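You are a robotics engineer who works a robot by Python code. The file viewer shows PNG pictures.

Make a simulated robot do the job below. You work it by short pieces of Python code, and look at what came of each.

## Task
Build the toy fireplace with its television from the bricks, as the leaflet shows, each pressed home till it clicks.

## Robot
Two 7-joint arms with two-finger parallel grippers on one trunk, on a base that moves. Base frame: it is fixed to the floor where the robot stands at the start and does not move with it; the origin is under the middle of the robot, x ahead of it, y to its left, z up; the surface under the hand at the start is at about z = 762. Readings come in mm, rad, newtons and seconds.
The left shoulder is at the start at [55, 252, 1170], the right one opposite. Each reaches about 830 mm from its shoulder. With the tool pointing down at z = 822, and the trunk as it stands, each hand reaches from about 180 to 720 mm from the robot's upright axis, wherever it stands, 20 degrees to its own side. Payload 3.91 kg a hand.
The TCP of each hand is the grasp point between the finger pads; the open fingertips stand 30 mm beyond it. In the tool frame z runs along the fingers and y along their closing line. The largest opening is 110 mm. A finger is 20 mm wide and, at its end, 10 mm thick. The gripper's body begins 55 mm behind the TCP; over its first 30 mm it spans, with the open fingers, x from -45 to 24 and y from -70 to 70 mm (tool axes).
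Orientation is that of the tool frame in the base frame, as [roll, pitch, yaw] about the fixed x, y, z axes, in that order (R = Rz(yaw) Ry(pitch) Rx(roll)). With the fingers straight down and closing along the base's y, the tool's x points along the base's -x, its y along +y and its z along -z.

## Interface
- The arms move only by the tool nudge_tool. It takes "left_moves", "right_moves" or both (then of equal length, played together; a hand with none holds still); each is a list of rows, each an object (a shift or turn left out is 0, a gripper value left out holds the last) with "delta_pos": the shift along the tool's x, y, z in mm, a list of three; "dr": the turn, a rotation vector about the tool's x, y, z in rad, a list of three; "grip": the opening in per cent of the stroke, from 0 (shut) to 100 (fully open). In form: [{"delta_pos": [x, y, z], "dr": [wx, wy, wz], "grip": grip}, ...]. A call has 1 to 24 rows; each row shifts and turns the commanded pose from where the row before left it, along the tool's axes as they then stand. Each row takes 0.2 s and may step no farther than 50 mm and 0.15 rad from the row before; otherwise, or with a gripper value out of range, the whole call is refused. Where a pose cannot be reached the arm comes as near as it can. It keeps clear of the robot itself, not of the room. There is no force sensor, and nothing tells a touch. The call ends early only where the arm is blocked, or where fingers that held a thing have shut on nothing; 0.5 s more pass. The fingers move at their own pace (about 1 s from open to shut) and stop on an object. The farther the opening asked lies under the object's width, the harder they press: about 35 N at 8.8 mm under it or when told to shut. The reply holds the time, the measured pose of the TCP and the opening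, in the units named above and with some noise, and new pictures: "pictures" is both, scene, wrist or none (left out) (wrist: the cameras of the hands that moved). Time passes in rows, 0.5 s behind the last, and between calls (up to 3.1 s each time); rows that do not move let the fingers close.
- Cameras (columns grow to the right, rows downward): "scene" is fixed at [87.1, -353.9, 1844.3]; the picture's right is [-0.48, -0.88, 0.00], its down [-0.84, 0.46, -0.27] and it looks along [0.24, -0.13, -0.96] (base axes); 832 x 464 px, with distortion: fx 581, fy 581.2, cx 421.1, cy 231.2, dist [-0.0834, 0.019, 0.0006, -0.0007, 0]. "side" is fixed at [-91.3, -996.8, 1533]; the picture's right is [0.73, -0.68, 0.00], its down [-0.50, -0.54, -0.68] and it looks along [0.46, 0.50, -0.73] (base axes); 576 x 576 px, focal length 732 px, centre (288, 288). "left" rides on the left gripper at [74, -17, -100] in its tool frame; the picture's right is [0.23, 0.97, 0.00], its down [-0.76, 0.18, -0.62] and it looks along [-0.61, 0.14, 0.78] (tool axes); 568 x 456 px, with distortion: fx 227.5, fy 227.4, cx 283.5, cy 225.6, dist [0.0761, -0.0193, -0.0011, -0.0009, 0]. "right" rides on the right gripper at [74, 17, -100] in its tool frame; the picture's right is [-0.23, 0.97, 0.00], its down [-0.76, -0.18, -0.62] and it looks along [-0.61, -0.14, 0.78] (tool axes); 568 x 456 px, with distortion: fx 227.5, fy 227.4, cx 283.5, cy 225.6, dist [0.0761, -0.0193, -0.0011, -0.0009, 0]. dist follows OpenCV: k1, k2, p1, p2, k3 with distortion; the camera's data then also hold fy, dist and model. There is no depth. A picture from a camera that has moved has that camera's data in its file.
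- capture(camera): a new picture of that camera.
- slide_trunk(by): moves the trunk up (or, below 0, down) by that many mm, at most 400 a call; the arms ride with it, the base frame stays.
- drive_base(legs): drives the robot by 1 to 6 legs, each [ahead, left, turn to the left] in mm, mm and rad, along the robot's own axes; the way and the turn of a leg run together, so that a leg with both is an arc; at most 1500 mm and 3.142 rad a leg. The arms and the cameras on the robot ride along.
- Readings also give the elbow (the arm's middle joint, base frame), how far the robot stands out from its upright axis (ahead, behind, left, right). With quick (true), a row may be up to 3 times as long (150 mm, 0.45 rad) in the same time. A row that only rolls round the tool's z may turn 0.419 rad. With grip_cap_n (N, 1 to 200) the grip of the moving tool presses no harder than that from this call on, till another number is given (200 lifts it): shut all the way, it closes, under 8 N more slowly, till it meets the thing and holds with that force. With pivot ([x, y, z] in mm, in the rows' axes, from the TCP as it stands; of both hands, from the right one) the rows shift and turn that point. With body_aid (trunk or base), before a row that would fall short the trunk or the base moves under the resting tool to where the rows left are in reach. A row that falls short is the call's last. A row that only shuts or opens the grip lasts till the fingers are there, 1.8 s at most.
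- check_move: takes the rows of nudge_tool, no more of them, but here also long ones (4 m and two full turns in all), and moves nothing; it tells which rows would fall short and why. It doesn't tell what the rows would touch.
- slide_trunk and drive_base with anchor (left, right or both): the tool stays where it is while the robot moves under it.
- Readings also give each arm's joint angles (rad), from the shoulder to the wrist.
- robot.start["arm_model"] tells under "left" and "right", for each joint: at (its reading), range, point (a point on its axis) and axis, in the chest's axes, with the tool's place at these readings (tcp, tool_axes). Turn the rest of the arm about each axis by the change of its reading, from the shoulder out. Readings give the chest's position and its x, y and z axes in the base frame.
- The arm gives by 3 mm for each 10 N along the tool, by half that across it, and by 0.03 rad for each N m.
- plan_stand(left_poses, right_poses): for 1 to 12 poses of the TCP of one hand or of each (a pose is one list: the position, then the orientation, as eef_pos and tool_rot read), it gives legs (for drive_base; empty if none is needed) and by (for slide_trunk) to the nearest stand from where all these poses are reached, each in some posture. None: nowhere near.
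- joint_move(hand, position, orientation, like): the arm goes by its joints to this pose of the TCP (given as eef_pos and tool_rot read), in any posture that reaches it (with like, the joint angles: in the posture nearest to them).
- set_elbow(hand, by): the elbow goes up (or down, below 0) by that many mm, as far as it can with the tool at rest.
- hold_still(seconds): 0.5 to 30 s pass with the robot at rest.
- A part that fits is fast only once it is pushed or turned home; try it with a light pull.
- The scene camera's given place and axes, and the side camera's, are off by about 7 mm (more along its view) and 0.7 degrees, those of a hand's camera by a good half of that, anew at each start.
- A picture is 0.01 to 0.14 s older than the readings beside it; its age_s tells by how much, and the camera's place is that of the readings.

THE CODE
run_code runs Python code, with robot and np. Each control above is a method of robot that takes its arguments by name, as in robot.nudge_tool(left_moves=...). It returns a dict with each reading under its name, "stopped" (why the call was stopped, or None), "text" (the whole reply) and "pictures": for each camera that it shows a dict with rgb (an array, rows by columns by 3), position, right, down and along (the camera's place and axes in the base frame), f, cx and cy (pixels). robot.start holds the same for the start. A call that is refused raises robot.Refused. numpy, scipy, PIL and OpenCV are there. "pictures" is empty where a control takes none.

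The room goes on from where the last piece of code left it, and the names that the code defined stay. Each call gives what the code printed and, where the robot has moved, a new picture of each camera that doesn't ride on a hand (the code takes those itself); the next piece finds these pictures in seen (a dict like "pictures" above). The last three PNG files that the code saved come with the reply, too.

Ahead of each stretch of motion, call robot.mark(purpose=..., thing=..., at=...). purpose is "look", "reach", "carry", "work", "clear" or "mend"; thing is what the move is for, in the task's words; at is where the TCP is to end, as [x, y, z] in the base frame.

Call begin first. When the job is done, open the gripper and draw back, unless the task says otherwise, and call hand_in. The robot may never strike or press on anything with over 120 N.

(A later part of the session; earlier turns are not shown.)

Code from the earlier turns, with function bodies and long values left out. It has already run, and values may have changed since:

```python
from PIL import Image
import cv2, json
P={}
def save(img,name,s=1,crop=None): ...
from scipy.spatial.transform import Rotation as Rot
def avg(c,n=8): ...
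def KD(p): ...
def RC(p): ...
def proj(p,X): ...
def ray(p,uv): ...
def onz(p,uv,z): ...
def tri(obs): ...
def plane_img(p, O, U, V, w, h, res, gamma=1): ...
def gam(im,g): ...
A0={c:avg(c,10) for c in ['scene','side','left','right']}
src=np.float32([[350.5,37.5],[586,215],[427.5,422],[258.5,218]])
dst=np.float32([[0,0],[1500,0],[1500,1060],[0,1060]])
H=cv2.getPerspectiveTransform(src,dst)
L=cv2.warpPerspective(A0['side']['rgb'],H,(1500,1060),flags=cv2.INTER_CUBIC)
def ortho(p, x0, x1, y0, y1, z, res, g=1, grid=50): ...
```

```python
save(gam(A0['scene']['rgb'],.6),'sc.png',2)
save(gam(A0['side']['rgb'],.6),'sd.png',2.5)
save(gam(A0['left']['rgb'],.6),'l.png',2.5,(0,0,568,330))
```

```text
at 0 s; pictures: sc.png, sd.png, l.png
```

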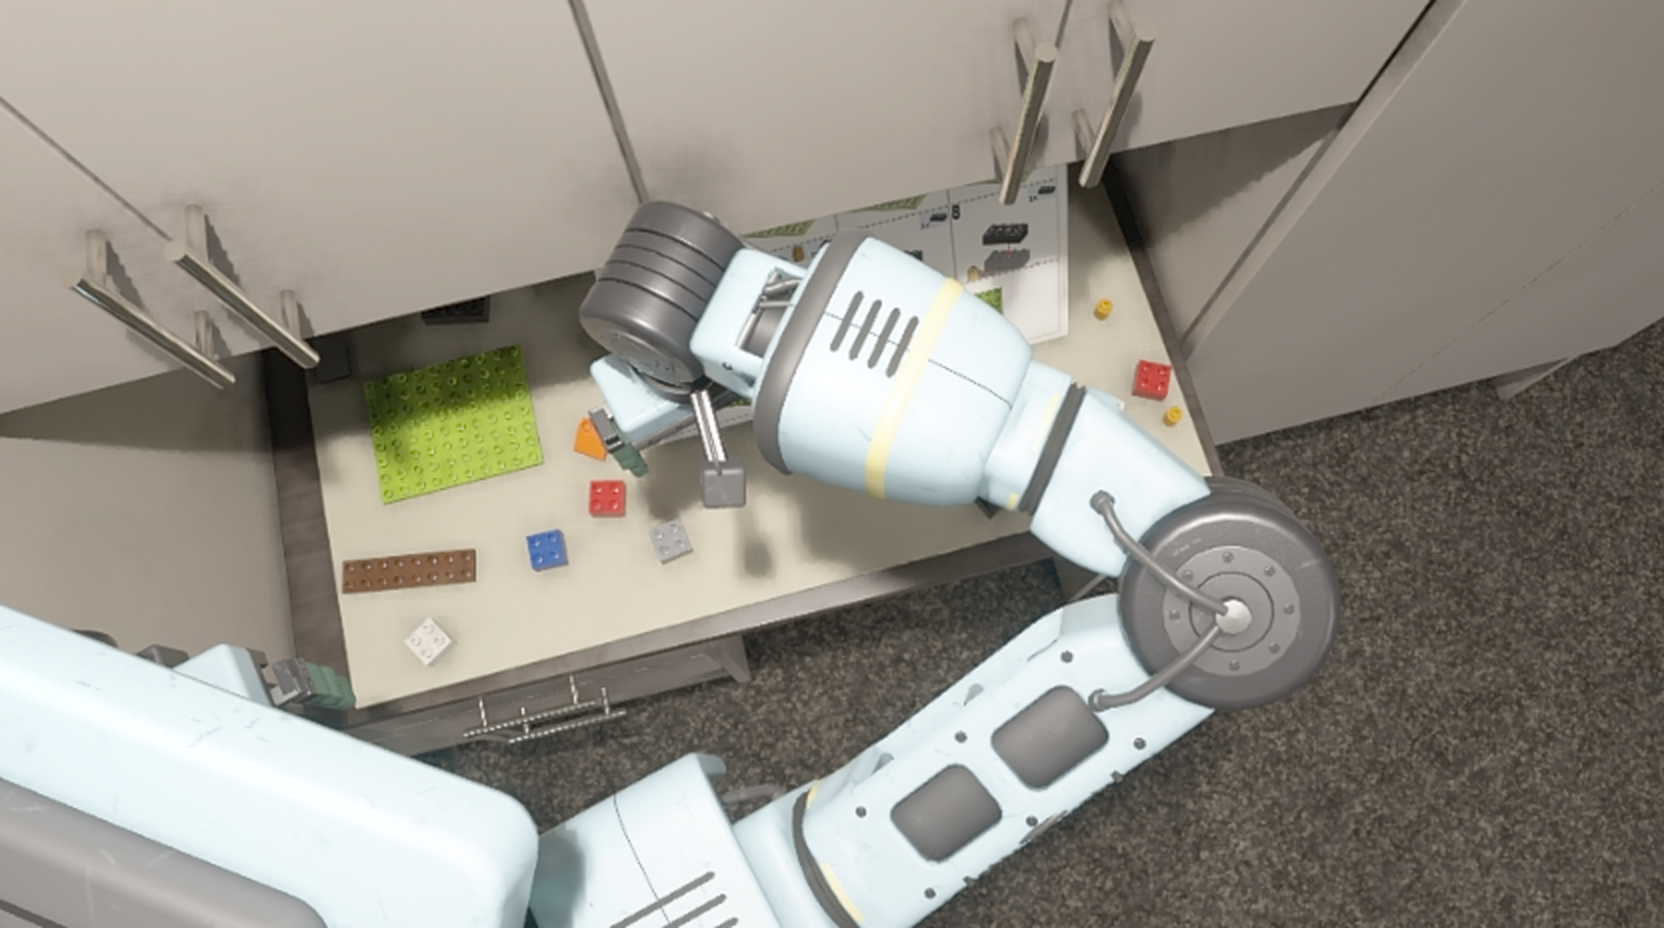

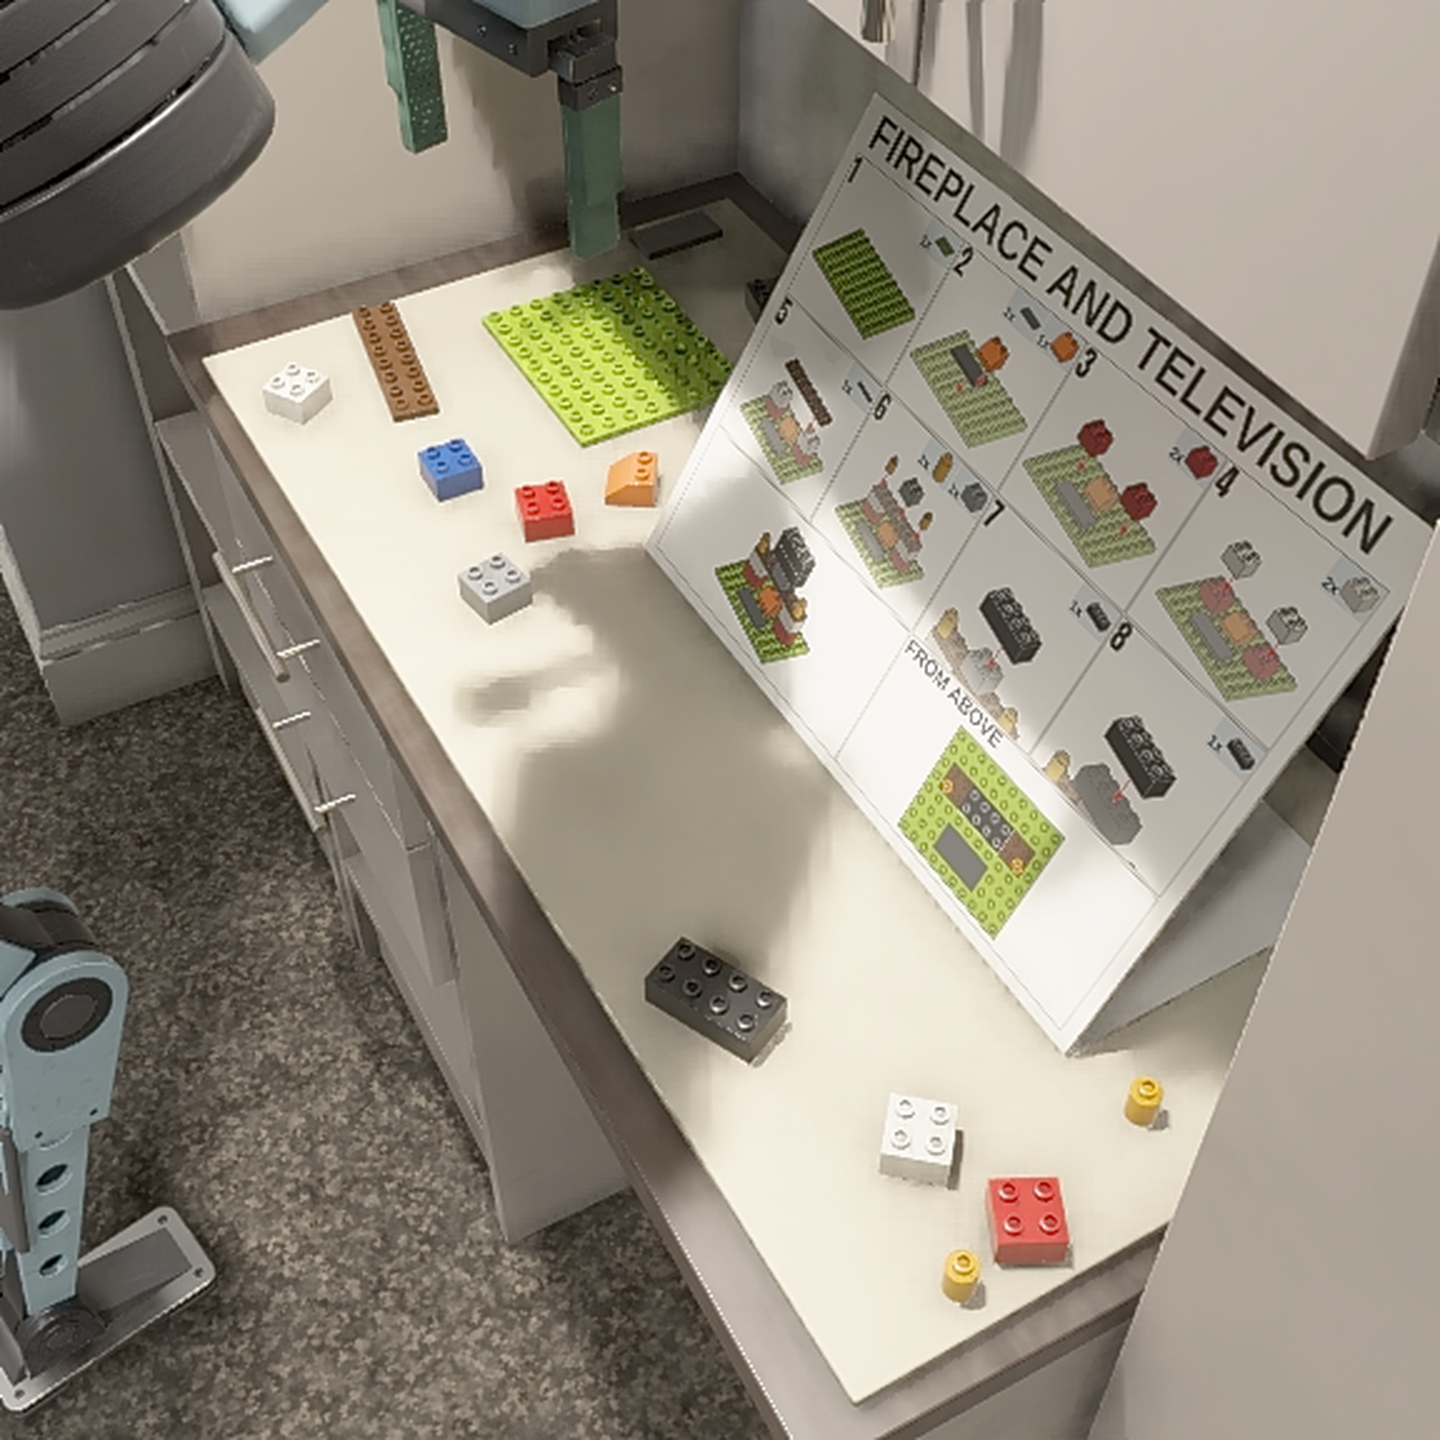

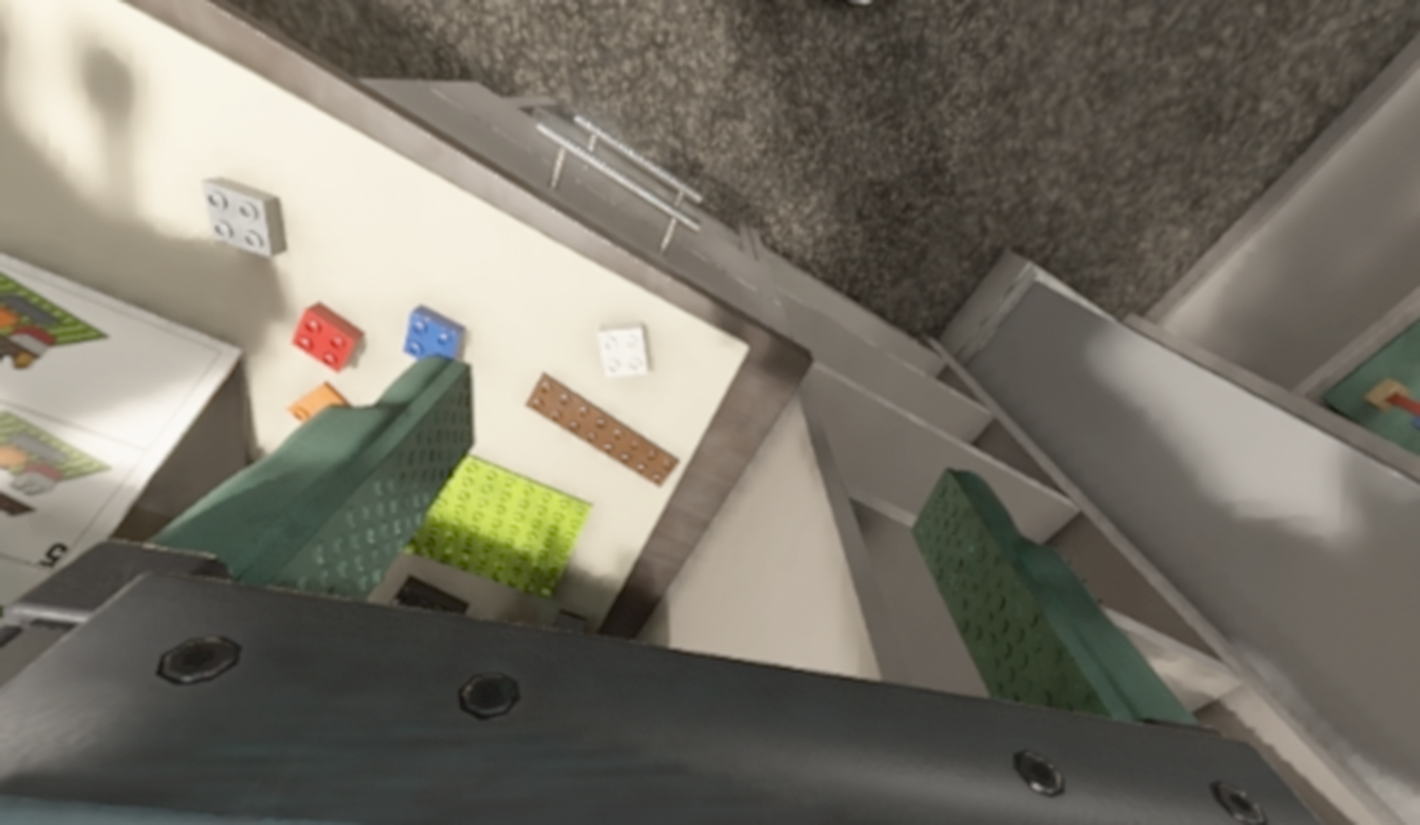

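```python
from scipy.optimize import least_squares
def o(uv,s): return (np.array(uv,float)+.5)/s-.5
F={'scene':(2,dict(matFL=(356,708),pFL=(386,503),pFR=(543,463),pBL=(364,383),pBR=(520,345),white=(427,641),blue=(546,549),red=(607,498),grey=(671,541),red2=(1153,378),y1=(1105,305),y2=(1175,413),lBR=(1067,335),cab=(1358,101))),
'side':(2.5,dict(matFL=(204,357),pFL=(482,320),pFR=(583,443),pBL=(640,266),white=(297,381),blue=(450,459),red=(544,499),grey=(494,576),red2=(1028,1207),y1=(1146,1085),y2=(963,1260),lBR=(1068,1052),lBL=(646,546),cab=(1368,457),white2=(920,1126),black=(716,988),lTL=(877,93))),
'left':(2.5,dict(matFL=(748,346),pFL=(592,504),pFR=(470,455),pBL=(551,598),white=(622,352),red=(322,338),grey=(236,220),lBL=(243,351))),
'right':(2,dict(matFL=(1129,70),pFL=(921,322),pFR=(752,322),pBR=(724,430),white=(999,139),blue=(803,226),red=(713,271),grey=(669,199),red2=(66,222),y1=(153,324),y2=(17,165),lBL=(644,313),lBR=(202,307),white2=(127,198),black=(250,140)))}
names=sorted({n for c in F for n in F[c][1] if sum(n in F[d][1] for d in F)>1})
X0=np.array([tri([(A0[c],o(F[c][1][n],F[c][0])) for c in F if n in F[c][1]])[0] for n in names])
def corr(p,d):
    q=dict(p); R=Rot.from_rotvec(d[3:]).as_matrix()
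    q['position']=p['position']+d[:3]
    for k in ['right','down','along']: q[k]=R@p[k]
    return q
cs=list(F)
def res(x):
    r=[];X=x[24:].reshape(-1,3)
    for i,c in enumerate(cs):
        d=x[6*i:6*i+6];q=corr(A0[c],d);k=1 if i<2 else .55
        r+=list(d[:3]/(5*k))+list(d[3:]/(.008*k))
        for j,n in enumerate(names):
            if n in F[c][1]: r+=list((proj(q,X[j])[0]-o(F[c][1][n],F[c][0]))/.6)
    return np.array(r)
s=least_squares(res,np.r_[np.zeros(24),X0.ravel()],loss='soft_l1')
print(s.cost);np.set_printoptions(precision=3,suppress=True,linewidth=160)
print(s.x[:24].reshape(4,6))
DC={c:s.x[6*i:6*i+6] for i,c in enumerate(cs)}
C0={c:corr(A0[c],DC[c]) for c in cs}
XP=dict(zip(names,s.x[24:].reshape(-1,3)))
a=onz(C0['side'],o([(204,357),(857,1400)],2.5),762);print(a)
th=np.arctan2(*(a[1]-a[0])[[1,0]])+np.pi/2;print('th',np.degrees(th))
ev=np.array([np.cos(th),np.sin(th),0]);el=np.array([-np.sin(th),np.cos(th),0]);ez=np.array([0,0,1.])
def cf(X): X=np.array(X,float); return np.stack([X@ev,X@el,X@ez],-1)
def bf(c): c=np.array(c,float); return c@np.array([ev,el,ez])
for n in names: print(n,XP[n].round(1),cf(XP[n]).round(1))
print('left wall base',cf(onz(C0['side'],o([(200,325),(738,172),(165,335)],2.5),760)))
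print('left wall base sc',cf(onz(C0['scene'],o([(294,650),(265,400)],2),760)))
print('left wall base l',cf(onz(C0['left'],o([(798,390),(665,598),(812,355)],2.5),760)))
print('right',cf(onz(C0['scene'],o([(1222,470),(1110,165)],2),760)),cf(onz(C0['side'],o([(1140,1295),(860,1435)],2.5),760)))
print('tile',cf(onz(C0['side'],o([(630,232),(704,211),(722,229),(648,252)],2.5),768)))
print('right cab floor',cf(onz(C0['scene'],o([(1222,443),(1500,377),(1186,358)],2),100)))
```

```text
70.74411708097892
[[-2.939  1.171  5.048  0.003  0.002  0.002]
 [ 0.587  6.997 -0.569 -0.006  0.    -0.001]
 [ 3.5    0.393 -0.271  0.001 -0.004 -0.001]
 [-1.916 -2.808 -0.652  0.001  0.004  0.007]]
[[ 367.093   28.318  762.   ]
 [ 169.865 -799.763  762.   ]]
th -13.396781613923999
black [ 255.3 -619.7  792.6] [ 391.9 -543.7  792.6]
blue [ 404.7 -210.2  792.8] [ 442.4 -110.8  792.8]
cab [ 290.9 -831.1 1227.4] [ 475.6 -741.  1227.4]
grey [ 356.9 -317.3  795.5] [ 420.7 -226.   795.5]
lBL [ 450.8 -345.9  780.7] [ 518.7 -232.   780.7]
lBR [ 360.2 -754.7  779. ] [ 525.3 -650.7  779. ]
matFL [359.3  10.9 774. ] [347.   93.8 774. ]
pBL [ 645.9 -118.1  782.5] [655.7  34.7 782.5]
pBR [ 602.7 -273.1  793.3] [ 649.6 -126.   793.3]
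pFL [523.2 -89.7 780.3] [529.7  34.  780.3]
pFR [ 508.2 -216.4  751.7] [544.6 -92.8 751.7]
red [ 421.8 -282.9  794.9] [ 475.9 -177.5  794.9]
red2 [ 276.8 -798.5  793. ] [ 454.2 -712.7  793. ]
white [378.1 -79.1 794.8] [386.1  10.6 794.8]
white2 [ 271.4 -738.4  792.8] [ 435.1 -655.4  792.8]
y1 [ 363.2 -796.1  795.4] [ 537.8 -690.3  795.4]
y2 [ 236.3 -796.5  795.3] [ 414.4 -720.1  795.3]
left wall base [[361.093 153.675 760.   ]
 [800.74  144.191 760.   ]
 [335.445 154.174 760.   ]]
left wall base sc [[417.902 149.506 760.   ]
 [676.068 144.163 760.   ]]
left wall base l [[362.856 150.28  760.   ]
 [622.288 145.404 760.   ]
 [334.339 145.041 760.   ]]
right [[ 355.612 -758.903  760.   ]
 [ 702.528 -761.107  760.   ]] [[ 486.483 -760.09   760.   ]
 [ 344.129 -751.293  760.   ]]
tile [[680.215  98.469 768.   ]
 [743.122  96.524 768.   ]
 [742.818  68.102 768.   ]
 [679.41   68.079 768.   ]]
right cab floor [[  513.742 -1038.041   100.   ]
 [  498.86  -1528.929   100.   ]
 [  664.233 -1031.071   100.   ]]
at 0 s; pictures: none, as the robot has not moved
```

```python
del F['left'][1]['pFR']
s=least_squares(res,np.r_[np.zeros(24),X0.ravel()],loss='soft_l1')
print(s.cost);print(s.x[:24].reshape(4,6))
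DC={c:s.x[6*i:6*i+6] for i,c in enumerate(cs)}
C0={c:corr(A0[c],DC[c]) for c in cs}
XP=dict(zip(names,s.x[24:].reshape(-1,3)))
for n in names: print(n,XP[n].round(1),cf(XP[n]).round(1),[ (c,(proj(C0[c],XP[n])[0]-o(F[c][1][n],F[c][0])).round(1).tolist()) for c in cs if n in F[c][1]])
for z in [700,900,1100,1300]:
    print(z,'sc',cf(onz(C0['scene'],o([(1450,10),(1186,358),(1180,340)],2),z))[:,:2].round().tolist(),'sd',cf(onz(C0['side'],o([(1436,520),(1090,1436)],2.5),z))[:,:2].round().tolist())
for z in [1250,1300,1350,1400,1450,1500]:
    print(z,onz(C0['scene'],o([(535,850),(500,800),(0,605)],2),z).round().tolist())
print('handles',[cf(onz(C0['scene'],o([(315,360),(230,383),(1008,200),(1088,183)],2),z)).round().tolist() for z in (1250,1280)])
print(robot.start['text'])
```

```text
16.857620219672377
[[-3.595  1.184  5.078  0.003  0.002  0.001]
 [ 0.261  6.771 -1.156 -0.005  0.    -0.001]
 [ 3.069  0.34  -0.403  0.001 -0.005 -0.001]
 [-1.395 -2.635 -0.341  0.001  0.007  0.007]]
black [ 254.5 -619.9  792.9] [ 391.2 -544.1  792.9] [('side', [0.2, -0.1]), ('right', [0.1, -0.2])]
blue [ 404.1 -210.6  793. ] [ 441.9 -111.3  793. ] [('scene', [-0.2, 0.3]), ('side', [-0.2, -0.1]), ('right', [-0.4, 0.2])]
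cab [ 290.  -831.5 1227.3] [ 474.7 -741.7 1227.3] [('scene', [-0.0, 0.0]), ('side', [0.0, -0.0])]
grey [ 356.7 -317.3  795.1] [ 420.5 -226.   795.1] [('scene', [-0.4, -0.8]), ('side', [0.3, -0.3]), ('left', [0.3, -0.5]), ('right', [-0.4, -0.5])]
lBL [ 450.7 -345.8  780.3] [ 518.6 -232.   780.3] [('side', [0.2, -0.3]), ('left', [0.1, 0.1]), ('right', [-0.3, -0.6])]
lBR [ 359.3 -754.9  779.4] [ 524.4 -651.1  779.4] [('scene', [0.3, -0.9]), ('side', [-0.1, -0.0]), ('right', [0.2, -0.4])]
matFL [359.1  10.8 773.8] [346.9  93.7 773.8] [('scene', [0.0, -0.1]), ('side', [0.3, 0.6]), ('left', [-0.1, -0.0]), ('right', [0.5, 0.0])]
pBL [ 645.7 -118.3  782.3] [655.6  34.5 782.3] [('scene', [-0.2, 0.4]), ('side', [0.2, 0.1]), ('left', [-0.3, 0.1])]
pBR [ 602.8 -273.5  792.2] [ 649.7 -126.4  792.2] [('scene', [0.1, -0.2]), ('right', [0.2, -0.2])]
pFL [523.  -89.6 780. ] [529.6  34.  780. ] [('scene', [-0.8, 0.5]), ('side', [0.0, -0.3]), ('left', [-0.2, -0.1]), ('right', [-0.9, -0.1])]
pFR [ 486.6 -242.5  779.2] [ 529.5 -123.1  779.2] [('scene', [0.3, -0.1]), ('side', [-0.1, 0.2]), ('right', [0.4, 0.2])]
red [ 421.6 -283.   794.5] [ 475.7 -177.6  794.5] [('scene', [0.1, -0.4]), ('side', [-0.3, 0.2]), ('left', [-0.1, 0.8]), ('right', [-0.0, -0.4])]
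red2 [ 275.8 -798.7  793.5] [ 453.4 -713.   793.5] [('scene', [0.2, 0.2]), ('side', [-0.2, 0.0]), ('right', [0.0, 0.4])]
white [377.9 -79.1 794.5] [386.   10.6 794.5] [('scene', [0.5, 0.1]), ('side', [-0.2, 0.1]), ('left', [0.1, -0.0]), ('right', [0.2, 0.5])]
white2 [ 270.5 -738.6  793.2] [ 434.3 -655.8  793.2] [('side', [-0.3, 0.2]), ('right', [-0.1, 0.6])]
y1 [ 362.3 -796.3  795.7] [ 536.9 -690.7  795.7] [('scene', [-0.2, 0.5]), ('side', [0.1, 0.0]), ('right', [-0.1, 0.2])]
y2 [ 235.4 -796.7  795.9] [ 413.6 -720.5  795.9] [('scene', [0.0, 0.2]), ('side', [0.2, -0.1]), ('right', [0.0, -0.1])]
700 sc [[830.0, -1258.0], [492.0, -789.0], [513.0, -790.0]] sd [[1046.0, -396.0], [450.0, -785.0]]
900 sc [[714.0, -1096.0], [435.0, -708.0], [452.0, -709.0]] sd [[828.0, -537.0], [376.0, -833.0]]
1100 sc [[598.0, -933.0], [377.0, -627.0], [391.0, -628.0]] sd [[611.0, -679.0], [301.0, -881.0]]
1300 sc [[482.0, -771.0], [320.0, -546.0], [330.0, -547.0]] sd [[393.0, -820.0], [227.0, -929.0]]
1250 [[130.0, -203.0, 1250.0], [160.0, -198.0, 1250.0], [380.0, 5.0, 1250.0]]
1300 [[126.0, -215.0, 1300.0], [154.0, -210.0, 1300.0], [355.0, -25.0, 1300.0]]
1350 [[122.0, -228.0, 1350.0], [147.0, -223.0, 1350.0], [331.0, -55.0, 1350.0]]
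1400 [[118.0, -240.0, 1400.0], [141.0, -236.0, 1400.0], [306.0, -84.0, 1400.0]]
1450 [[114.0, -253.0, 1450.0], [135.0, -249.0, 1450.0], [281.0, -114.0, 1450.0]]
1500 [[111.0, -265.0, 1500.0], [128.0, -262.0, 1500.0], [256.0, -144.0, 1500.0]]
handles [[[461.0, -98.0, 1250.0], [461.0, -48.0, 1250.0], [453.0, -500.0, 1250.0], [451.0, -548.0, 1250.0]], [[446.0, -109.0, 1280.0], [446.0, -62.0, 1280.0], [438.0, -491.0, 1280.0], [437.0, -537.0, 1280.0]]]
time_s: 0.0
left_eef_pos: [296.9, -34.9, 1117.2]
left_tool_rot: [-3.14, -0.001, -3.139]
left_gripper_width: 110.2
left_joint angles: [2.438, 0.141, -1.525, 1.991, -1.112, 1.485, -1.299]
left_elbow: [354.0, 268.7, 1319.1]
right_eef_pos: [344.5, -395.0, 1116.3]
right_tool_rot: [-3.141, 0.001, -3.141]
right_gripper_width: 110.1
right_joint angles: [0.422, 1.969, 0.227, 2.178, 2.03, -1.531, 0.642]
right_elbow: [81.0, -555.6, 1303.4]
trunk travel left (down, up): [-430.0, 84.0]
robot x, y, heading: [-0.2, 1.1, 0.002]
stands out: [427.0, 280.0, 331.0, 636.0]
chest position: [37.0, 0.3, 1177.4]
chest axes: [[0.9176, 0.0, -0.3974], [0.0, 1.0, 0.0], [0.3974, 0.0, 0.9176]]
at 0 s; pictures: none, as the robot has not moved
```

```python
def res2(x):
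    X=dict(zip(names,x[24:].reshape(-1,3)))
    return np.r_[res(x),(X['matFL'][2]-763)/.7,(np.linalg.norm(X['pFL']-X['pFR'])-159.8)/.5,[(X[n][2]-X['matFL'][2]-21)/.7 for n in ['white','blue','red','grey','red2','white2','black']]]
s=least_squares(res2,np.r_[np.zeros(24),X0.ravel()])
print(s.cost);print(s.x[:24].reshape(4,6))
DC={c:s.x[6*i:6*i+6] for i,c in enumerate(cs)}
C0={c:corr(A0[c],DC[c]) for c in cs}
XP=dict(zip(names,s.x[24:].reshape(-1,3)))
for n in names: print(n,XP[n].round(1),cf(XP[n]).round(1))
print('left wall base',cf(onz(C0['side'],o([(200,325),(738,172),(165,335)],2.5),760)))
print('left wall base sc',cf(onz(C0['scene'],o([(294,650),(265,400)],2),760)))
print('left wall base l',cf(onz(C0['left'],o([(798,390),(665,598),(812,355)],2.5),760)))
print('right',cf(onz(C0['scene'],o([(1222,470),(1110,165)],2),760)),cf(onz(C0['side'],o([(1140,1295),(860,1435)],2.5),760)))
print('tile',cf(onz(C0['side'],o([(630,232),(704,211),(722,229),(648,252)],2.5),769)))
print('tile sc',cf(onz(C0['scene'],o([(320,382),(350,376)],2),769)))
print('black2',cf(onz(C0['right'],o([(759,468)],2),775)))
# leaflet top-left: same l as bottom-left
d=ray(C0['side'],o((877,93),2.5))[0];p0=C0['side']['position'];t=(cf(XP['lBL'])[1]-cf(p0)[1])/cf(d)[1];print('leaf TL',cf(p0+t*d))
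print('foot',cf(onz(C0['side'],o([(215,1270),(165,1208)],2.5),10)),'knee',[cf(onz(C0['side'],o([(128,990)],2.5),z)) for z in (350,400,450)], onz(C0['side'],o([(215,1270),(165,1208)],2.5),10))
def Rdown(yaw): # yaw relative to counter; 0: closing along l, camera toward the robot
    return Rot.from_euler('z',th+yaw).as_matrix()@np.diag([-1.,1,-1])
def pose(c,yaw): return list(map(float,bf(c)))+list(map(float,Rot.from_matrix(Rdown(np.radians(yaw))).as_euler('xyz')))
ps=[pose([711,83,795],90),pose([600,-46,900],0),pose([600,10,800],0),pose([540,-700,800],0),pose([414,-725,800],0),pose([386,15,800],30),pose([730,-55,800],0)]
print(robot.plan_stand(right_poses=ps))
print(robot.plan_stand(right_poses=ps[:1]))
print(robot.plan_stand(right_poses=ps[1:3]))
```

```text
24.67010517205547
[[-5.224  0.615  8.388  0.004  0.002  0.   ]
 [-2.869  0.659 -1.063 -0.006  0.002 -0.002]
 [ 3.569  2.51  -3.368  0.005 -0.003 -0.   ]
 [-1.121 -2.896 -4.624  0.     0.006  0.005]]
black [ 254.7 -623.   784.3] [ 392.1 -547.1  784.3]
blue [ 406.3 -209.5  784.2] [ 443.8 -109.7  784.2]
cab [ 290.2 -836.8 1223.9] [ 476.2 -746.8 1223.9]
grey [ 358.6 -317.   784.8] [ 422.3 -225.2  784.8]
lBL [ 453.9 -345.9  770.2] [ 521.7 -231.3  770.2]
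lBR [ 360.4 -759.6  770.3] [ 526.6 -655.4  770.3]
matFL [361.4  15.5 763.4] [348.   98.8 763.4]
pBL [ 651.9 -115.4  771.5] [660.9  38.8 771.5]
pBR [ 607.7 -272.9  782.7] [ 654.4 -124.7  782.7]
pFL [527.4 -86.3 769.6] [533.   38.3 769.6]
pFR [ 490.  -241.6  769.5] [ 532.6 -121.5  769.5]
red [ 424.2 -282.3  784.5] [ 478.1 -176.4  784.5]
red2 [ 276.  -803.8  784.5] [ 454.8 -718.   784.5]
white [380.3 -75.7 784.4] [387.5  14.5 784.4]
white2 [ 270.7 -743.   784.4] [ 435.5 -660.1  784.4]
y1 [ 363.5 -801.5  787. ] [ 539.3 -695.5  787. ]
y2 [ 235.1 -801.7  787.2] [ 414.5 -725.4  787.2]
left wall base [[359.322 143.497 760.   ]
 [797.549 132.561 760.   ]
 [333.736 144.081 760.   ]]
left wall base sc [[417.503 150.061 760.   ]
 [676.525 144.332 760.   ]]
left wall base l [[360.668 153.331 760.   ]
 [618.141 148.69  760.   ]
 [332.339 148.095 760.   ]]
right [[ 353.588 -761.079  760.   ]
 [ 701.54  -763.826  760.   ]] [[ 483.372 -768.418  760.   ]
 [ 341.285 -759.376  760.   ]]
tile [[676.727  85.975 769.   ]
 [739.321  83.833 769.   ]
 [738.994  55.553 769.   ]
 [675.898  55.735 769.   ]]
tile sc [[676.063  82.7   769.   ]
 [674.093  51.806 769.   ]]
black2 [[717.899 -66.004 775.   ]]
leaf TL [ 671.241 -231.276 1032.472]
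foot [[ 119.927 -129.141   10.   ]
 [ 100.418  -49.169   10.   ]] knee [array([[142.388, -67.028, 350.   ]]), array([[ 142.252, -106.109,  400.   ]]), array([[ 142.117, -145.19 ,  450.   ]])] [[  86.742 -153.413   10.   ]
 [  86.293  -71.097   10.   ]]
{'stopped': None, 'text': 'legs: [[0.0, -150.0, 0.0], [0.0, 0.0, 0.524]]\nby: -100.0', 'legs': [[0.0, -150.0, 0.0], [0.0, 0.0, 0.524]], 'by': -100.0, 'pictures': {}}
{'stopped': None, 'text': 'legs: [[75.0, 75.0, 0.0], [0.0, 0.0, 0.262]]\nby: -100.0', 'legs': [[75.0, 75.0, 0.0], [0.0, 0.0, 0.262]], 'by': -100.0, 'pictures': {}}
{'stopped': None, 'text': 'legs: [[75.0, 0.0, 0.0]]\nby: 0.0', 'legs': [[75.0, 0.0, 0.0]], 'by': 0.0, 'pictures': {}}
at 0 s; pictures: scene, side
```

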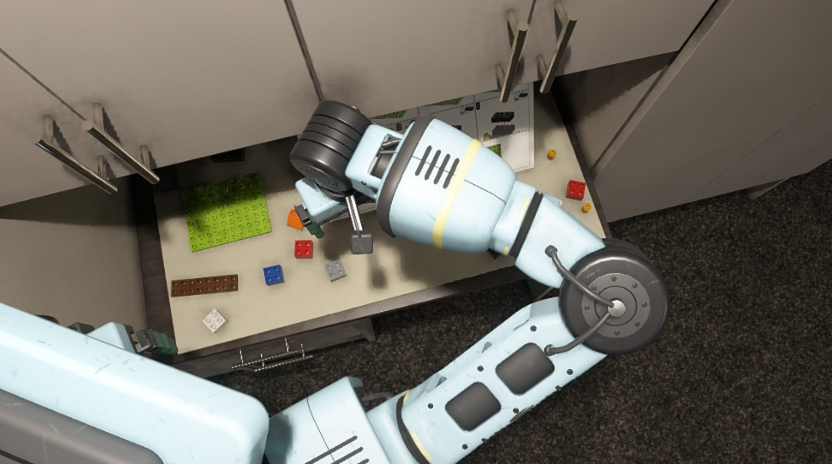

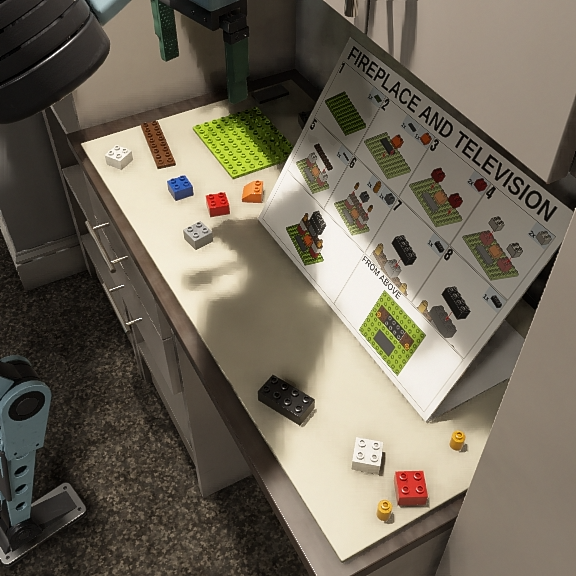

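```python
print('wall corner floor side',cf(onz(C0['side'],o([(62,725),(215,678),(0,585)],2.5),0)))
print('wall corner floor left',cf(onz(C0['left'],o([(1010,250),(942,335),(1125,315),(1420,35)],2.5),0)))
for z in (800,1000,1100): print(z,'wall edge',cf(onz(C0['left'],o([(1420,480),(1420,455),(1225,650),(880,678),(918,685)],2.5),z)).round().tolist())
AM=robot.start['arm_model']
def fk(h,q,S):
    m=AM[h];R=np.eye(3);t=np.zeros(3);pts=[];axs=[]
    for i in range(7):
        p=np.array(m['point'][i]);a=np.array(m['axis'][i]);a=a/np.linalg.norm(a)
        pts.append(R@p+t);axs.append(R@a)
        Ri=Rot.from_rotvec(a*(q[i]-m['at'][i])).as_matrix()
        t=R@(p-Ri@p)+t;R=R@Ri
    Rc=np.array(S['chest axes']).T;pc=np.array(S['chest position'])
    return Rc@(R@np.array(m['tcp'])+t)+pc,Rc@R@np.array(m['tool_axes']).T,np.array(pts)@Rc.T+pc,np.array(axs)@Rc.T
S=robot.start
for h in ['left','right']:
    p,R,pts,ax=fk(h,S[h+'_joint angles'],S);print(h,p,R,cf(pts),ax,sep='\n')
    p,R,pts,ax=fk(h,np.zeros(7),{'chest axes':np.eye(3),'chest position':np.zeros(3)});print('zero',p,R,pts,ax,sep='\n')
```

```text
wall corner floor side [[187.792 595.019   0.   ]
 [363.272 580.8    -0.   ]
 [187.643 861.31    0.   ]]
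wall corner floor left [[ 185.534  610.193    0.   ]
 [ 354.639  601.858    0.   ]
 [ 174.081  896.546    0.   ]
 [-289.807  947.518    0.   ]]
800 wall edge [[201.0, 620.0, 800.0], [188.0, 595.0, 800.0], [394.0, 673.0, 800.0], [587.0, 396.0, 800.0], [577.0, 440.0, 800.0]]
1000 wall edge [[215.0, 322.0, 1000.0], [209.0, 310.0, 1000.0], [315.0, 350.0, 1000.0], [414.0, 207.0, 1000.0], [409.0, 230.0, 1000.0]]
1100 wall edge [[223.0, 173.0, 1100.0], [219.0, 167.0, 1100.0], [275.0, 188.0, 1100.0], [328.0, 112.0, 1100.0], [325.0, 124.0, 1100.0]]
left
[ 298.049  -34.133 1115.705]
[[-1.    -0.002  0.001]
 [-0.002  1.    -0.001]
 [-0.001 -0.001 -1.   ]]
[[  11.608  190.164 1169.452]
 [  -4.61   258.259 1169.452]
 [  78.37   292.494 1213.171]
 [ 281.911  344.066 1318.358]
 [ 305.239  244.153 1323.375]
 [ 297.68    36.038 1305.686]
 [ 297.718   36.012 1250.644]]
[[ 0.    -1.     0.   ]
 [-0.443  0.     0.897]
 [-0.888 -0.141 -0.438]
 [ 0.448 -0.045 -0.893]
 [ 0.266  0.96   0.085]
 [ 0.964 -0.267  0.001]
 [-0.001  0.001  1.   ]]
zero
[  20.072  252.2   -829.992]
[[-1. -0.  0.]
 [-0.  1.  0.]
 [-0.  0. -1.]]
[[  20.     182.       0.   ]
 [  20.     252.       0.   ]
 [  19.965  252.046  -99.85 ]
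 [  50.034  252.072 -332.773]
 [  19.979  252.109 -431.   ]
 [  20.024  252.152 -640.003]
 [  20.069  252.177 -695.047]]
[[ 0. -1.  0.]
 [ 1.  0.  0.]
 [-0. -0.  1.]
 [ 0. -1. -0.]
 [-0. -0.  1.]
 [-0. -1. -0.]
 [-0. -0.  1.]]
right
[ 345.323 -393.762 1116.032]
[[-1.     0.001  0.   ]
 [ 0.001  1.    -0.001]
 [-0.    -0.001 -1.   ]]
[[  95.944 -163.931 1169.452]
 [ 112.163 -232.026 1169.452]
 [ 132.999 -321.709 1208.103]
 [ 209.34  -521.582 1305.028]
 [ 293.258 -462.995 1314.483]
 [ 427.051 -302.738 1306.013]
 [ 427.111 -302.788 1251.062]]
[[ 0.    -1.     0.   ]
 [-1.     0.    -0.013]
 [-0.005 -0.922  0.388]
 [-0.237  0.378  0.895]
 [ 0.801  0.598 -0.04 ]
 [ 0.598 -0.801  0.001]
 [ 0.    -0.001 -1.   ]]
zero
[  20.039 -252.049 -830.055]
[[-1.  0.  0.]
 [ 0.  1. -0.]
 [-0. -0. -1.]]
[[  20.    -182.       0.   ]
 [  20.    -252.       0.   ]
 [  20.02  -251.931  -99.855]
 [  50.07  -251.914 -332.814]
 [  20.069 -251.991 -431.124]
 [  20.048 -251.966 -640.066]
 [  20.083 -251.971 -695.019]]
[[ 0. -1.  0.]
 [-1.  0. -0.]
 [ 0.  0. -1.]
 [ 0. -1. -0.]
 [ 0.  0. -1.]
 [-0. -1.  0.]
 [ 0. -0. -1.]]
at 0 s; pictures: none, as the robot has not moved
```

```python
def rv(v): return Rot.from_rotvec(v).as_matrix()
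def lg(R): return Rot.from_matrix(R).as_rotvec()
ZP={'right':np.array([[20,-182,0],[20,-252,0],[20,-252,-100],[50,-252,-332.8],[20,-252,-431],[20,-252,-640],[20,-252,-695.]])}
ZP['left']=ZP['right']*[1,-1,1]
ZA={'right':np.array([[0,-1,0],[-1,0,0],[0,0,-1],[0,-1,0],[0,0,-1],[0,-1,0],[0,0,-1.]]),'left':np.array([[0,-1,0],[1,0,0],[0,0,1],[0,-1,0],[0,0,1],[0,-1,0],[0,0,1.]])}
LIM=np.array(AM['right']['range'])
def rod(a,q):
    K=np.array([[0,-a[2],a[1]],[a[2],0,-a[0]],[-a[1],a[0],0]]);return np.eye(3)+np.sin(q)*K+(1-np.cos(q))*K@K
def fk(h,q,S):
    R=np.array(S['chest axes'],float).T;t=np.array(S['chest position'],float);pts=[];axs=[]
    for i in range(7):
        p=ZP[h][i];a=ZA[h][i];pts.append(R@p+t);axs.append(R@a);Ri=rod(a,q[i]);t=R@(p-Ri@p)+t;R=R@Ri
    return R@(ZP[h][6]+[0,0,-135])+t,R@np.diag([-1.,1,-1]),np.array(pts),np.array(axs)
def jac(h,q,S):
    p,R,pts,ax=fk(h,q,S);return np.r_[np.cross(ax,p-pts).T/300,ax.T],p,R,pts,ax
def ik(h,pt,Rt,q0,S,ez_=None,it=60):
    q=np.array(q0,float)
    for k in range(it):
        J,p,R,pts,ax=jac(h,q,S);e=np.r_[(pt-p)/300,lg(Rt@R.T)]
        if ez_ is not None:
            je=np.zeros(7);je[:3]=np.cross(ax[:3],pts[3]-pts[:3])[:,2]/300
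            J=np.r_[J,[je*.3]];e=np.r_[e,(ez_-pts[3][2])/300*.3]
        dq=J.T@np.linalg.solve(J@J.T+1e-4*np.eye(len(e)),e);n=np.abs(dq).max()
        if n>.25:dq*=.25/n
        q=np.clip(q+dq,LIM[:,0],LIM[:,1])
        if n<1e-5:break
    return q,np.linalg.norm(e[:6])*300
def dbox(c,lo,hi): 
    d=np.maximum(np.array(lo)-c,c-np.array(hi));return np.linalg.norm(np.maximum(d,0),axis=-1)+np.minimum(d.max(-1),0)
def obst(X):
    c=cf(X);n=np.array([-267,0,149.]);n/=np.linalg.norm(n)
    D={'cab':dbox(c,[472,-760,1218],[900,600,2200]),'hd1':dbox(c,[432,-115,1245],[480,-45,1480]),'hd2':dbox(c,[432,-552,1245],[480,-485,1480]),
       'lwall':dbox(c,[355,137,0],[900,600,2200]),'room':dbox(c,[180,590,0],[900,900,2400]),'rcab':dbox(c,[470,-1600,0],[900,-758,2200]),'back':797-c[...,0],
       'leaf':np.maximum(dbox(c,[520,-657,760],[800,-230,1035]),(c-[521,0,768])@n)}
    return D
def body(h,q,S):
    p,R,pts,ax=fk(h,q,S);B=[]
    for t in np.linspace(.2,1,6): B.append(('upper',pts[1]+(pts[3]-pts[1])*t,60))
    B.append(('elbow',pts[3],85))
    for t in np.linspace(.2,.8,5): B.append(('fore',pts[3]+(pts[5]-pts[3])*t,72))
    B.append(('wrist',pts[5],62));B.append(('flange',pts[6],48))
    B.append(('cam',p+R@[80,17 if h=='right' else -17,-108],26))
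    for x in (-45,24):
        for y in (-70,70):
            for z in(-55,-100): B.append(('grip',p+R@[x,y,z],0))
    return B
def clear(h,q,S,n=3):
    B=body(h,q,S);D=obst(np.array([b[1] for b in B]));r=np.array([b[2] for b in B]);out=[]
    for k,d in D.items():
        i=np.argmin(d-r);out.append((int((d-r)[i]),k,B[i][0]))
    return sorted(out)[:n]
def mkS(x,y,hd,cx,cz,pitch):
    Rz=rv([0,0,hd]);return {'chest position':np.array([x,y,0])+Rz@[cx,0,cz],'chest axes':(Rz@rv([0,pitch,0])).T}
T={'tile':([708,70,793],90),'tileP':([565,-42,803],0),'redP':([605,6,803],0),'redP90':([605,6,803],90),'top':([605,-42,930],0),'blk2':([718,-66,797],0),'blk2b':([718,-66,797],80),'white':([387,15,797],30),'brown':([475,35,793],80),'y1':([539,-696,797],-45),'y2':([414,-725,797],-30),'grey':([422,-225,797],13)}
for st in [(0,-150,.524),(60,-120,.35),(60,-150,.45),(100,-80,.2)]:
    S1=mkS(*st,60,1057,.5);print(st,'shoulder',cf(fk('right',np.zeros(7),S1)[2][1]))
    for k,(c,y) in T.items():
        q,e=ik('right',bf(c),Rdown(np.radians(y)),[1.7,.6,-1.3,1.2,1.7,-1.5,0],S1,ez_=1040)
        print('  ',k,q.round(2),round(e,1),clear('right',q,S1,2))
```

```text
(0, -150, 0.524) shoulder [ 264.292 -275.651 1047.411]
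   tile [ 2.07  0.65 -1.78  1.17  1.65 -1.38 -0.29] 0.0 [(-14, 'leaf', 'elbow'), (5, 'lwall', 'wrist')]
   tileP [ 2.06  1.06 -1.73  2.05  1.49 -1.43  1.75] 0.0 [(-13, 'leaf', 'elbow'), (93, 'cab', 'elbow')]
   redP [ 2.06  0.92 -1.72  1.8   1.53 -1.42  1.64] 0.0 [(-19, 'leaf', 'elbow'), (61, 'lwall', 'grip')]
   redP90 [ 2.06  0.92 -1.72  1.8   1.53 -1.42  0.07] 0.0 [(-19, 'leaf', 'elbow'), (68, 'lwall', 'wrist')]
   top [ 1.98  1.04 -1.24  1.91  1.61 -1.83  1.63] 0.0 [(-14, 'leaf', 'elbow'), (35, 'cab', 'wrist')]
   blk2 [ 2.06  1.05 -1.73  1.53  1.57 -1.4   1.24] 0.0 [(-48, 'leaf', 'fore'), (17, 'back', 'wrist')]
   blk2b [ 2.06  1.05 -1.73  1.53  1.57 -1.4  -0.16] 0.0 [(-48, 'leaf', 'fore'), (2, 'back', 'grip')]
   white [ 2.07  0.65 -1.78  2.29  1.43 -1.41  1.88] 0.0 [(-14, 'leaf', 'elbow'), (38, 'lwall', 'grip')]
   brown [ 2.07  0.75 -1.77  2.06  1.47 -1.39  0.69] 0.0 [(-18, 'leaf', 'elbow'), (40, 'lwall', 'wrist')]
   y1 [-1.06  0.67  1.39  1.52  1.57 -1.4   0.6 ] 0.0 [(-19, 'rcab', 'grip'), (-3, 'leaf', 'grip')]
   y2 [-1.06  0.35  1.4   1.66  1.55 -1.4   0.15] 0.0 [(3, 'rcab', 'wrist'), (69, 'leaf', 'grip')]
   grey [ 2.02  1.75 -1.88  2.51  1.23 -1.44  1.6 ] 131.9 [(7, 'leaf', 'grip'), (93, 'cab', 'elbow')]
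(60, -120, 0.35) shoulder [ 289.783 -270.345 1047.411]
   tile [ 2.07  0.52 -1.76  1.32  1.62 -1.38 -0.2 ] 0.0 [(-38, 'leaf', 'elbow'), (5, 'lwall', 'wrist')]
   tileP [ 2.06  0.89 -1.74  2.14  1.47 -1.43  1.84] 0.0 [(-35, 'leaf', 'elbow'), (93, 'cab', 'elbow')]
   redP [ 2.06  0.76 -1.72  1.9   1.51 -1.42  1.73] 0.0 [(-41, 'leaf', 'elbow'), (61, 'lwall', 'grip')]
   redP90 [ 2.06  0.76 -1.72  1.9   1.51 -1.42  0.16] 0.0 [(-41, 'leaf', 'elbow'), (69, 'lwall', 'wrist')]
   top [ 2.    0.88 -1.25  2.    1.64 -1.83  1.71] 0.0 [(-35, 'leaf', 'elbow'), (35, 'cab', 'wrist')]
   blk2 [ 2.06  0.92 -1.73  1.65  1.55 -1.4   1.32] 0.0 [(-61, 'leaf', 'fore'), (17, 'back', 'wrist')]
   blk2b [ 2.06  0.92 -1.73  1.65  1.55 -1.4  -0.08] 0.0 [(-61, 'leaf', 'fore'), (2, 'back', 'grip')]
   white [ 2.07  0.42 -1.79  2.33  1.41 -1.41  1.99] 0.0 [(-33, 'leaf', 'elbow'), (38, 'lwall', 'grip')]
   brown [ 2.07  0.55 -1.78  2.13  1.46 -1.4   0.78] 0.0 [(-40, 'leaf', 'elbow'), (40, 'lwall', 'wrist')]
   y1 [-1.06  0.78  1.39  1.56  1.57 -1.4   0.57] 0.0 [(-19, 'rcab', 'grip'), (-3, 'leaf', 'grip')]
   y2 [-1.06  0.47  1.39  1.67  1.55 -1.4   0.1 ] 0.0 [(3, 'rcab', 'wrist'), (69, 'leaf', 'grip')]
   grey [ 1.89  1.65 -1.81  2.51  1.17 -1.46  1.63] 177.9 [(-11, 'leaf', 'grip'), (92, 'cab', 'elbow')]
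(60, -150, 0.45) shoulder [ 312.44  -278.365 1047.411]
   tile [ 2.06  0.62 -1.76  1.39  1.6  -1.38 -0.12] 0.0 [(-58, 'leaf', 'elbow'), (5, 'lwall', 'wrist')]
   tileP [ 2.06  0.95 -1.74  2.18  1.46 -1.43  1.92] 0.0 [(-57, 'leaf', 'elbow'), (70, 'back', 'elbow')]
   redP [ 2.06  0.83 -1.72  1.94  1.5  -1.42  1.8 ] 0.0 [(-61, 'leaf', 'elbow'), (61, 'lwall', 'grip')]
   redP90 [ 2.06  0.83 -1.72  1.94  1.5  -1.42  0.23] 0.0 [(-61, 'leaf', 'elbow'), (65, 'back', 'elbow')]
   top [ 1.99  0.95 -1.24  2.05  1.65 -1.83  1.79] 0.0 [(-57, 'leaf', 'elbow'), (35, 'cab', 'wrist')]
   blk2 [ 2.06  1.02 -1.73  1.73  1.54 -1.4   1.4 ] 0.0 [(-74, 'leaf', 'fore'), (17, 'back', 'wrist')]
   blk2b [ 2.06  1.02 -1.73  1.73  1.54 -1.4   0.  ] 0.0 [(-74, 'leaf', 'fore'), (2, 'back', 'grip')]
   white [ 2.07  0.44 -1.79  2.33  1.42 -1.41  2.06] 0.0 [(-24, 'leaf', 'elbow'), (38, 'lwall', 'grip')]
   brown [ 2.07  0.59 -1.78  2.15  1.45 -1.4   0.85] 0.0 [(-57, 'leaf', 'elbow'), (40, 'lwall', 'wrist')]
   y1 [-1.06  0.61  1.39  1.65  1.55 -1.4   0.58] 0.0 [(-19, 'rcab', 'grip'), (-3, 'leaf', 'grip')]
   y2 [-1.06  0.3   1.4   1.73  1.54 -1.4   0.09] 0.0 [(3, 'rcab', 'wrist'), (69, 'leaf', 'grip')]
   grey [ 1.95  1.72 -1.92  2.51  1.12 -1.48  1.73] 213.2 [(-26, 'leaf', 'grip'), (92, 'cab', 'elbow')]
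(100, -80, 0.2) shoulder [ 292.107 -250.712 1047.411]
   tile [ 2.07  0.44 -1.76  1.4   1.6  -1.38 -0.18] 0.0 [(-43, 'leaf', 'elbow'), (5, 'lwall', 'wrist')]
   tileP [ 2.06  0.8  -1.74  2.19  1.46 -1.43  1.83] 0.0 [(-32, 'leaf', 'elbow'), (93, 'cab', 'elbow')]
   redP [ 2.06  0.67 -1.73  1.95  1.5  -1.42  1.73] 0.0 [(-41, 'leaf', 'elbow'), (61, 'lwall', 'grip')]
   redP90 [ 2.06  0.67 -1.73  1.95  1.5  -1.42  0.16] 0.0 [(-41, 'leaf', 'elbow'), (69, 'lwall', 'wrist')]
   top [ 2.01  0.79 -1.26  2.05  1.65 -1.83  1.7 ] 0.0 [(-33, 'leaf', 'elbow'), (35, 'cab', 'wrist')]
   blk2 [ 2.06  0.83 -1.74  1.7   1.54 -1.4   1.31] 0.0 [(-59, 'leaf', 'fore'), (17, 'back', 'wrist')]
   blk2b [ 2.06  0.83 -1.74  1.7   1.54 -1.4  -0.09] 0.0 [(-59, 'leaf', 'fore'), (2, 'back', 'grip')]
   white [ 2.07  0.31 -1.8   2.4   1.4  -1.41  2.01] 0.0 [(-36, 'leaf', 'elbow'), (38, 'lwall', 'grip')]
   brown [ 2.07  0.45 -1.79  2.2   1.44 -1.4   0.79] 0.0 [(-43, 'leaf', 'elbow'), (40, 'lwall', 'wrist')]
   y1 [-1.06  0.94  1.39  1.48  1.58 -1.4   0.5 ] 0.0 [(-19, 'rcab', 'grip'), (-3, 'leaf', 'grip')]
   y2 [-1.06  0.64  1.39  1.58  1.56 -1.4   0.04] 0.0 [(3, 'rcab', 'wrist'), (69, 'leaf', 'grip')]
   grey [ 1.91  1.67 -1.85  2.51  1.15 -1.47  1.49] 192.0 [(-10, 'leaf', 'grip'), (98, 'cab', 'elbow')]
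at 0 s; pictures: none, as the robot has not moved
```

```python
import time
t0=time.time()
rs=[robot.capture(camera='right') for i in range(20)]
print(time.time()-t0, rs[0].keys())
for k in ['time_s','right_eef_pos','right_tool_rot','right_joint angles','chest position','right_gripper_width','robot x, y, heading']:
    if k in rs[0]:
        a=np.array([r[k] for r in rs]);print(k,a.mean(0),a.std(0))
a=np.array([r['pictures']['right']['position'] for r in rs]);print(a.mean(0),a.std(0))
a=np.array([r['pictures']['right']['along'] for r in rs]);print(a.mean(0),a.std(0)*1000)
r=rs[0];R=Rot.from_euler('xyz',r['right_tool_rot']).as_matrix();p=r['pictures']['right'];print(R.T@(p['position']-r['right_eef_pos']),RC(p)@R)
def body(h,q,S):
    p,R,pts,ax=fk(h,q,S);B=[]
    for t in np.linspace(.2,1,6): B.append(('upper',pts[1]+(pts[3]-pts[1])*t,58))
    B.append(('elbow',pts[3],80))
    for t,r in [(-.2,45),(0,48),(.2,60),(.45,62),(.7,42)]: B.append(('fore',pts[4]+(pts[5]-pts[4])*t,r))
    B.append(('wrist',pts[5],52));B.append(('flange',pts[6],45))
    B.append(('cam',p+R@[80,17 if h=='right' else -17,-108],22))
    for x in (-45,24):
        for y in (-70,70):
            for z in(-55,-100): B.append(('grip',p+R@[x,y,z],0))
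    return B
T['y1']=([539,-696,797],-80);T['y1b']=([539,-696,797],-10);T['red2']=([455,-718,797],-35);T['red']=([478,-176,797],-15);T['orange']=([548,-166,797],-35)
for st in [(5,-57,.45),(20,-40,.45)]:
    S1=mkS(*st,37,1177.4,.4087);print(st,'shoulder',cf(fk('right',np.zeros(7),S1)[2][1]))
    for k,(c,y) in T.items():
      for e_ in (1000,1100):
        q,e=ik('right',bf(c),Rdown(np.radians(y)),[1.2,.9,-1.,1.4,1.5,-1.5,.5],S1,ez_=e_)
        print('  ',k,e_,q.round(2),round(e,1),clear('right',q,S1,2))
```

```text
6.22334098815918 dict_keys(['stopped', 'text', 'taken', 'pictures'])
[ 270.4 -377.5 1217.3] [0. 0. 0.]
[ 0.608 -0.142 -0.781] [0. 0. 0.]
Traceback (most recent call last):
  File "code10", line 11, in <module>
    r=rs[0];R=Rot.from_euler('xyz',r['right_tool_rot']).as_matrix();p=r['pictures']['right'];print(R.T@(p['position']-r['right_eef_pos']),RC(p)@R)
                                   ~^^^^^^^^^^^^^^^^^^
KeyError: 'right_tool_rot'
at 0 s; pictures: none, as the robot has not moved
```

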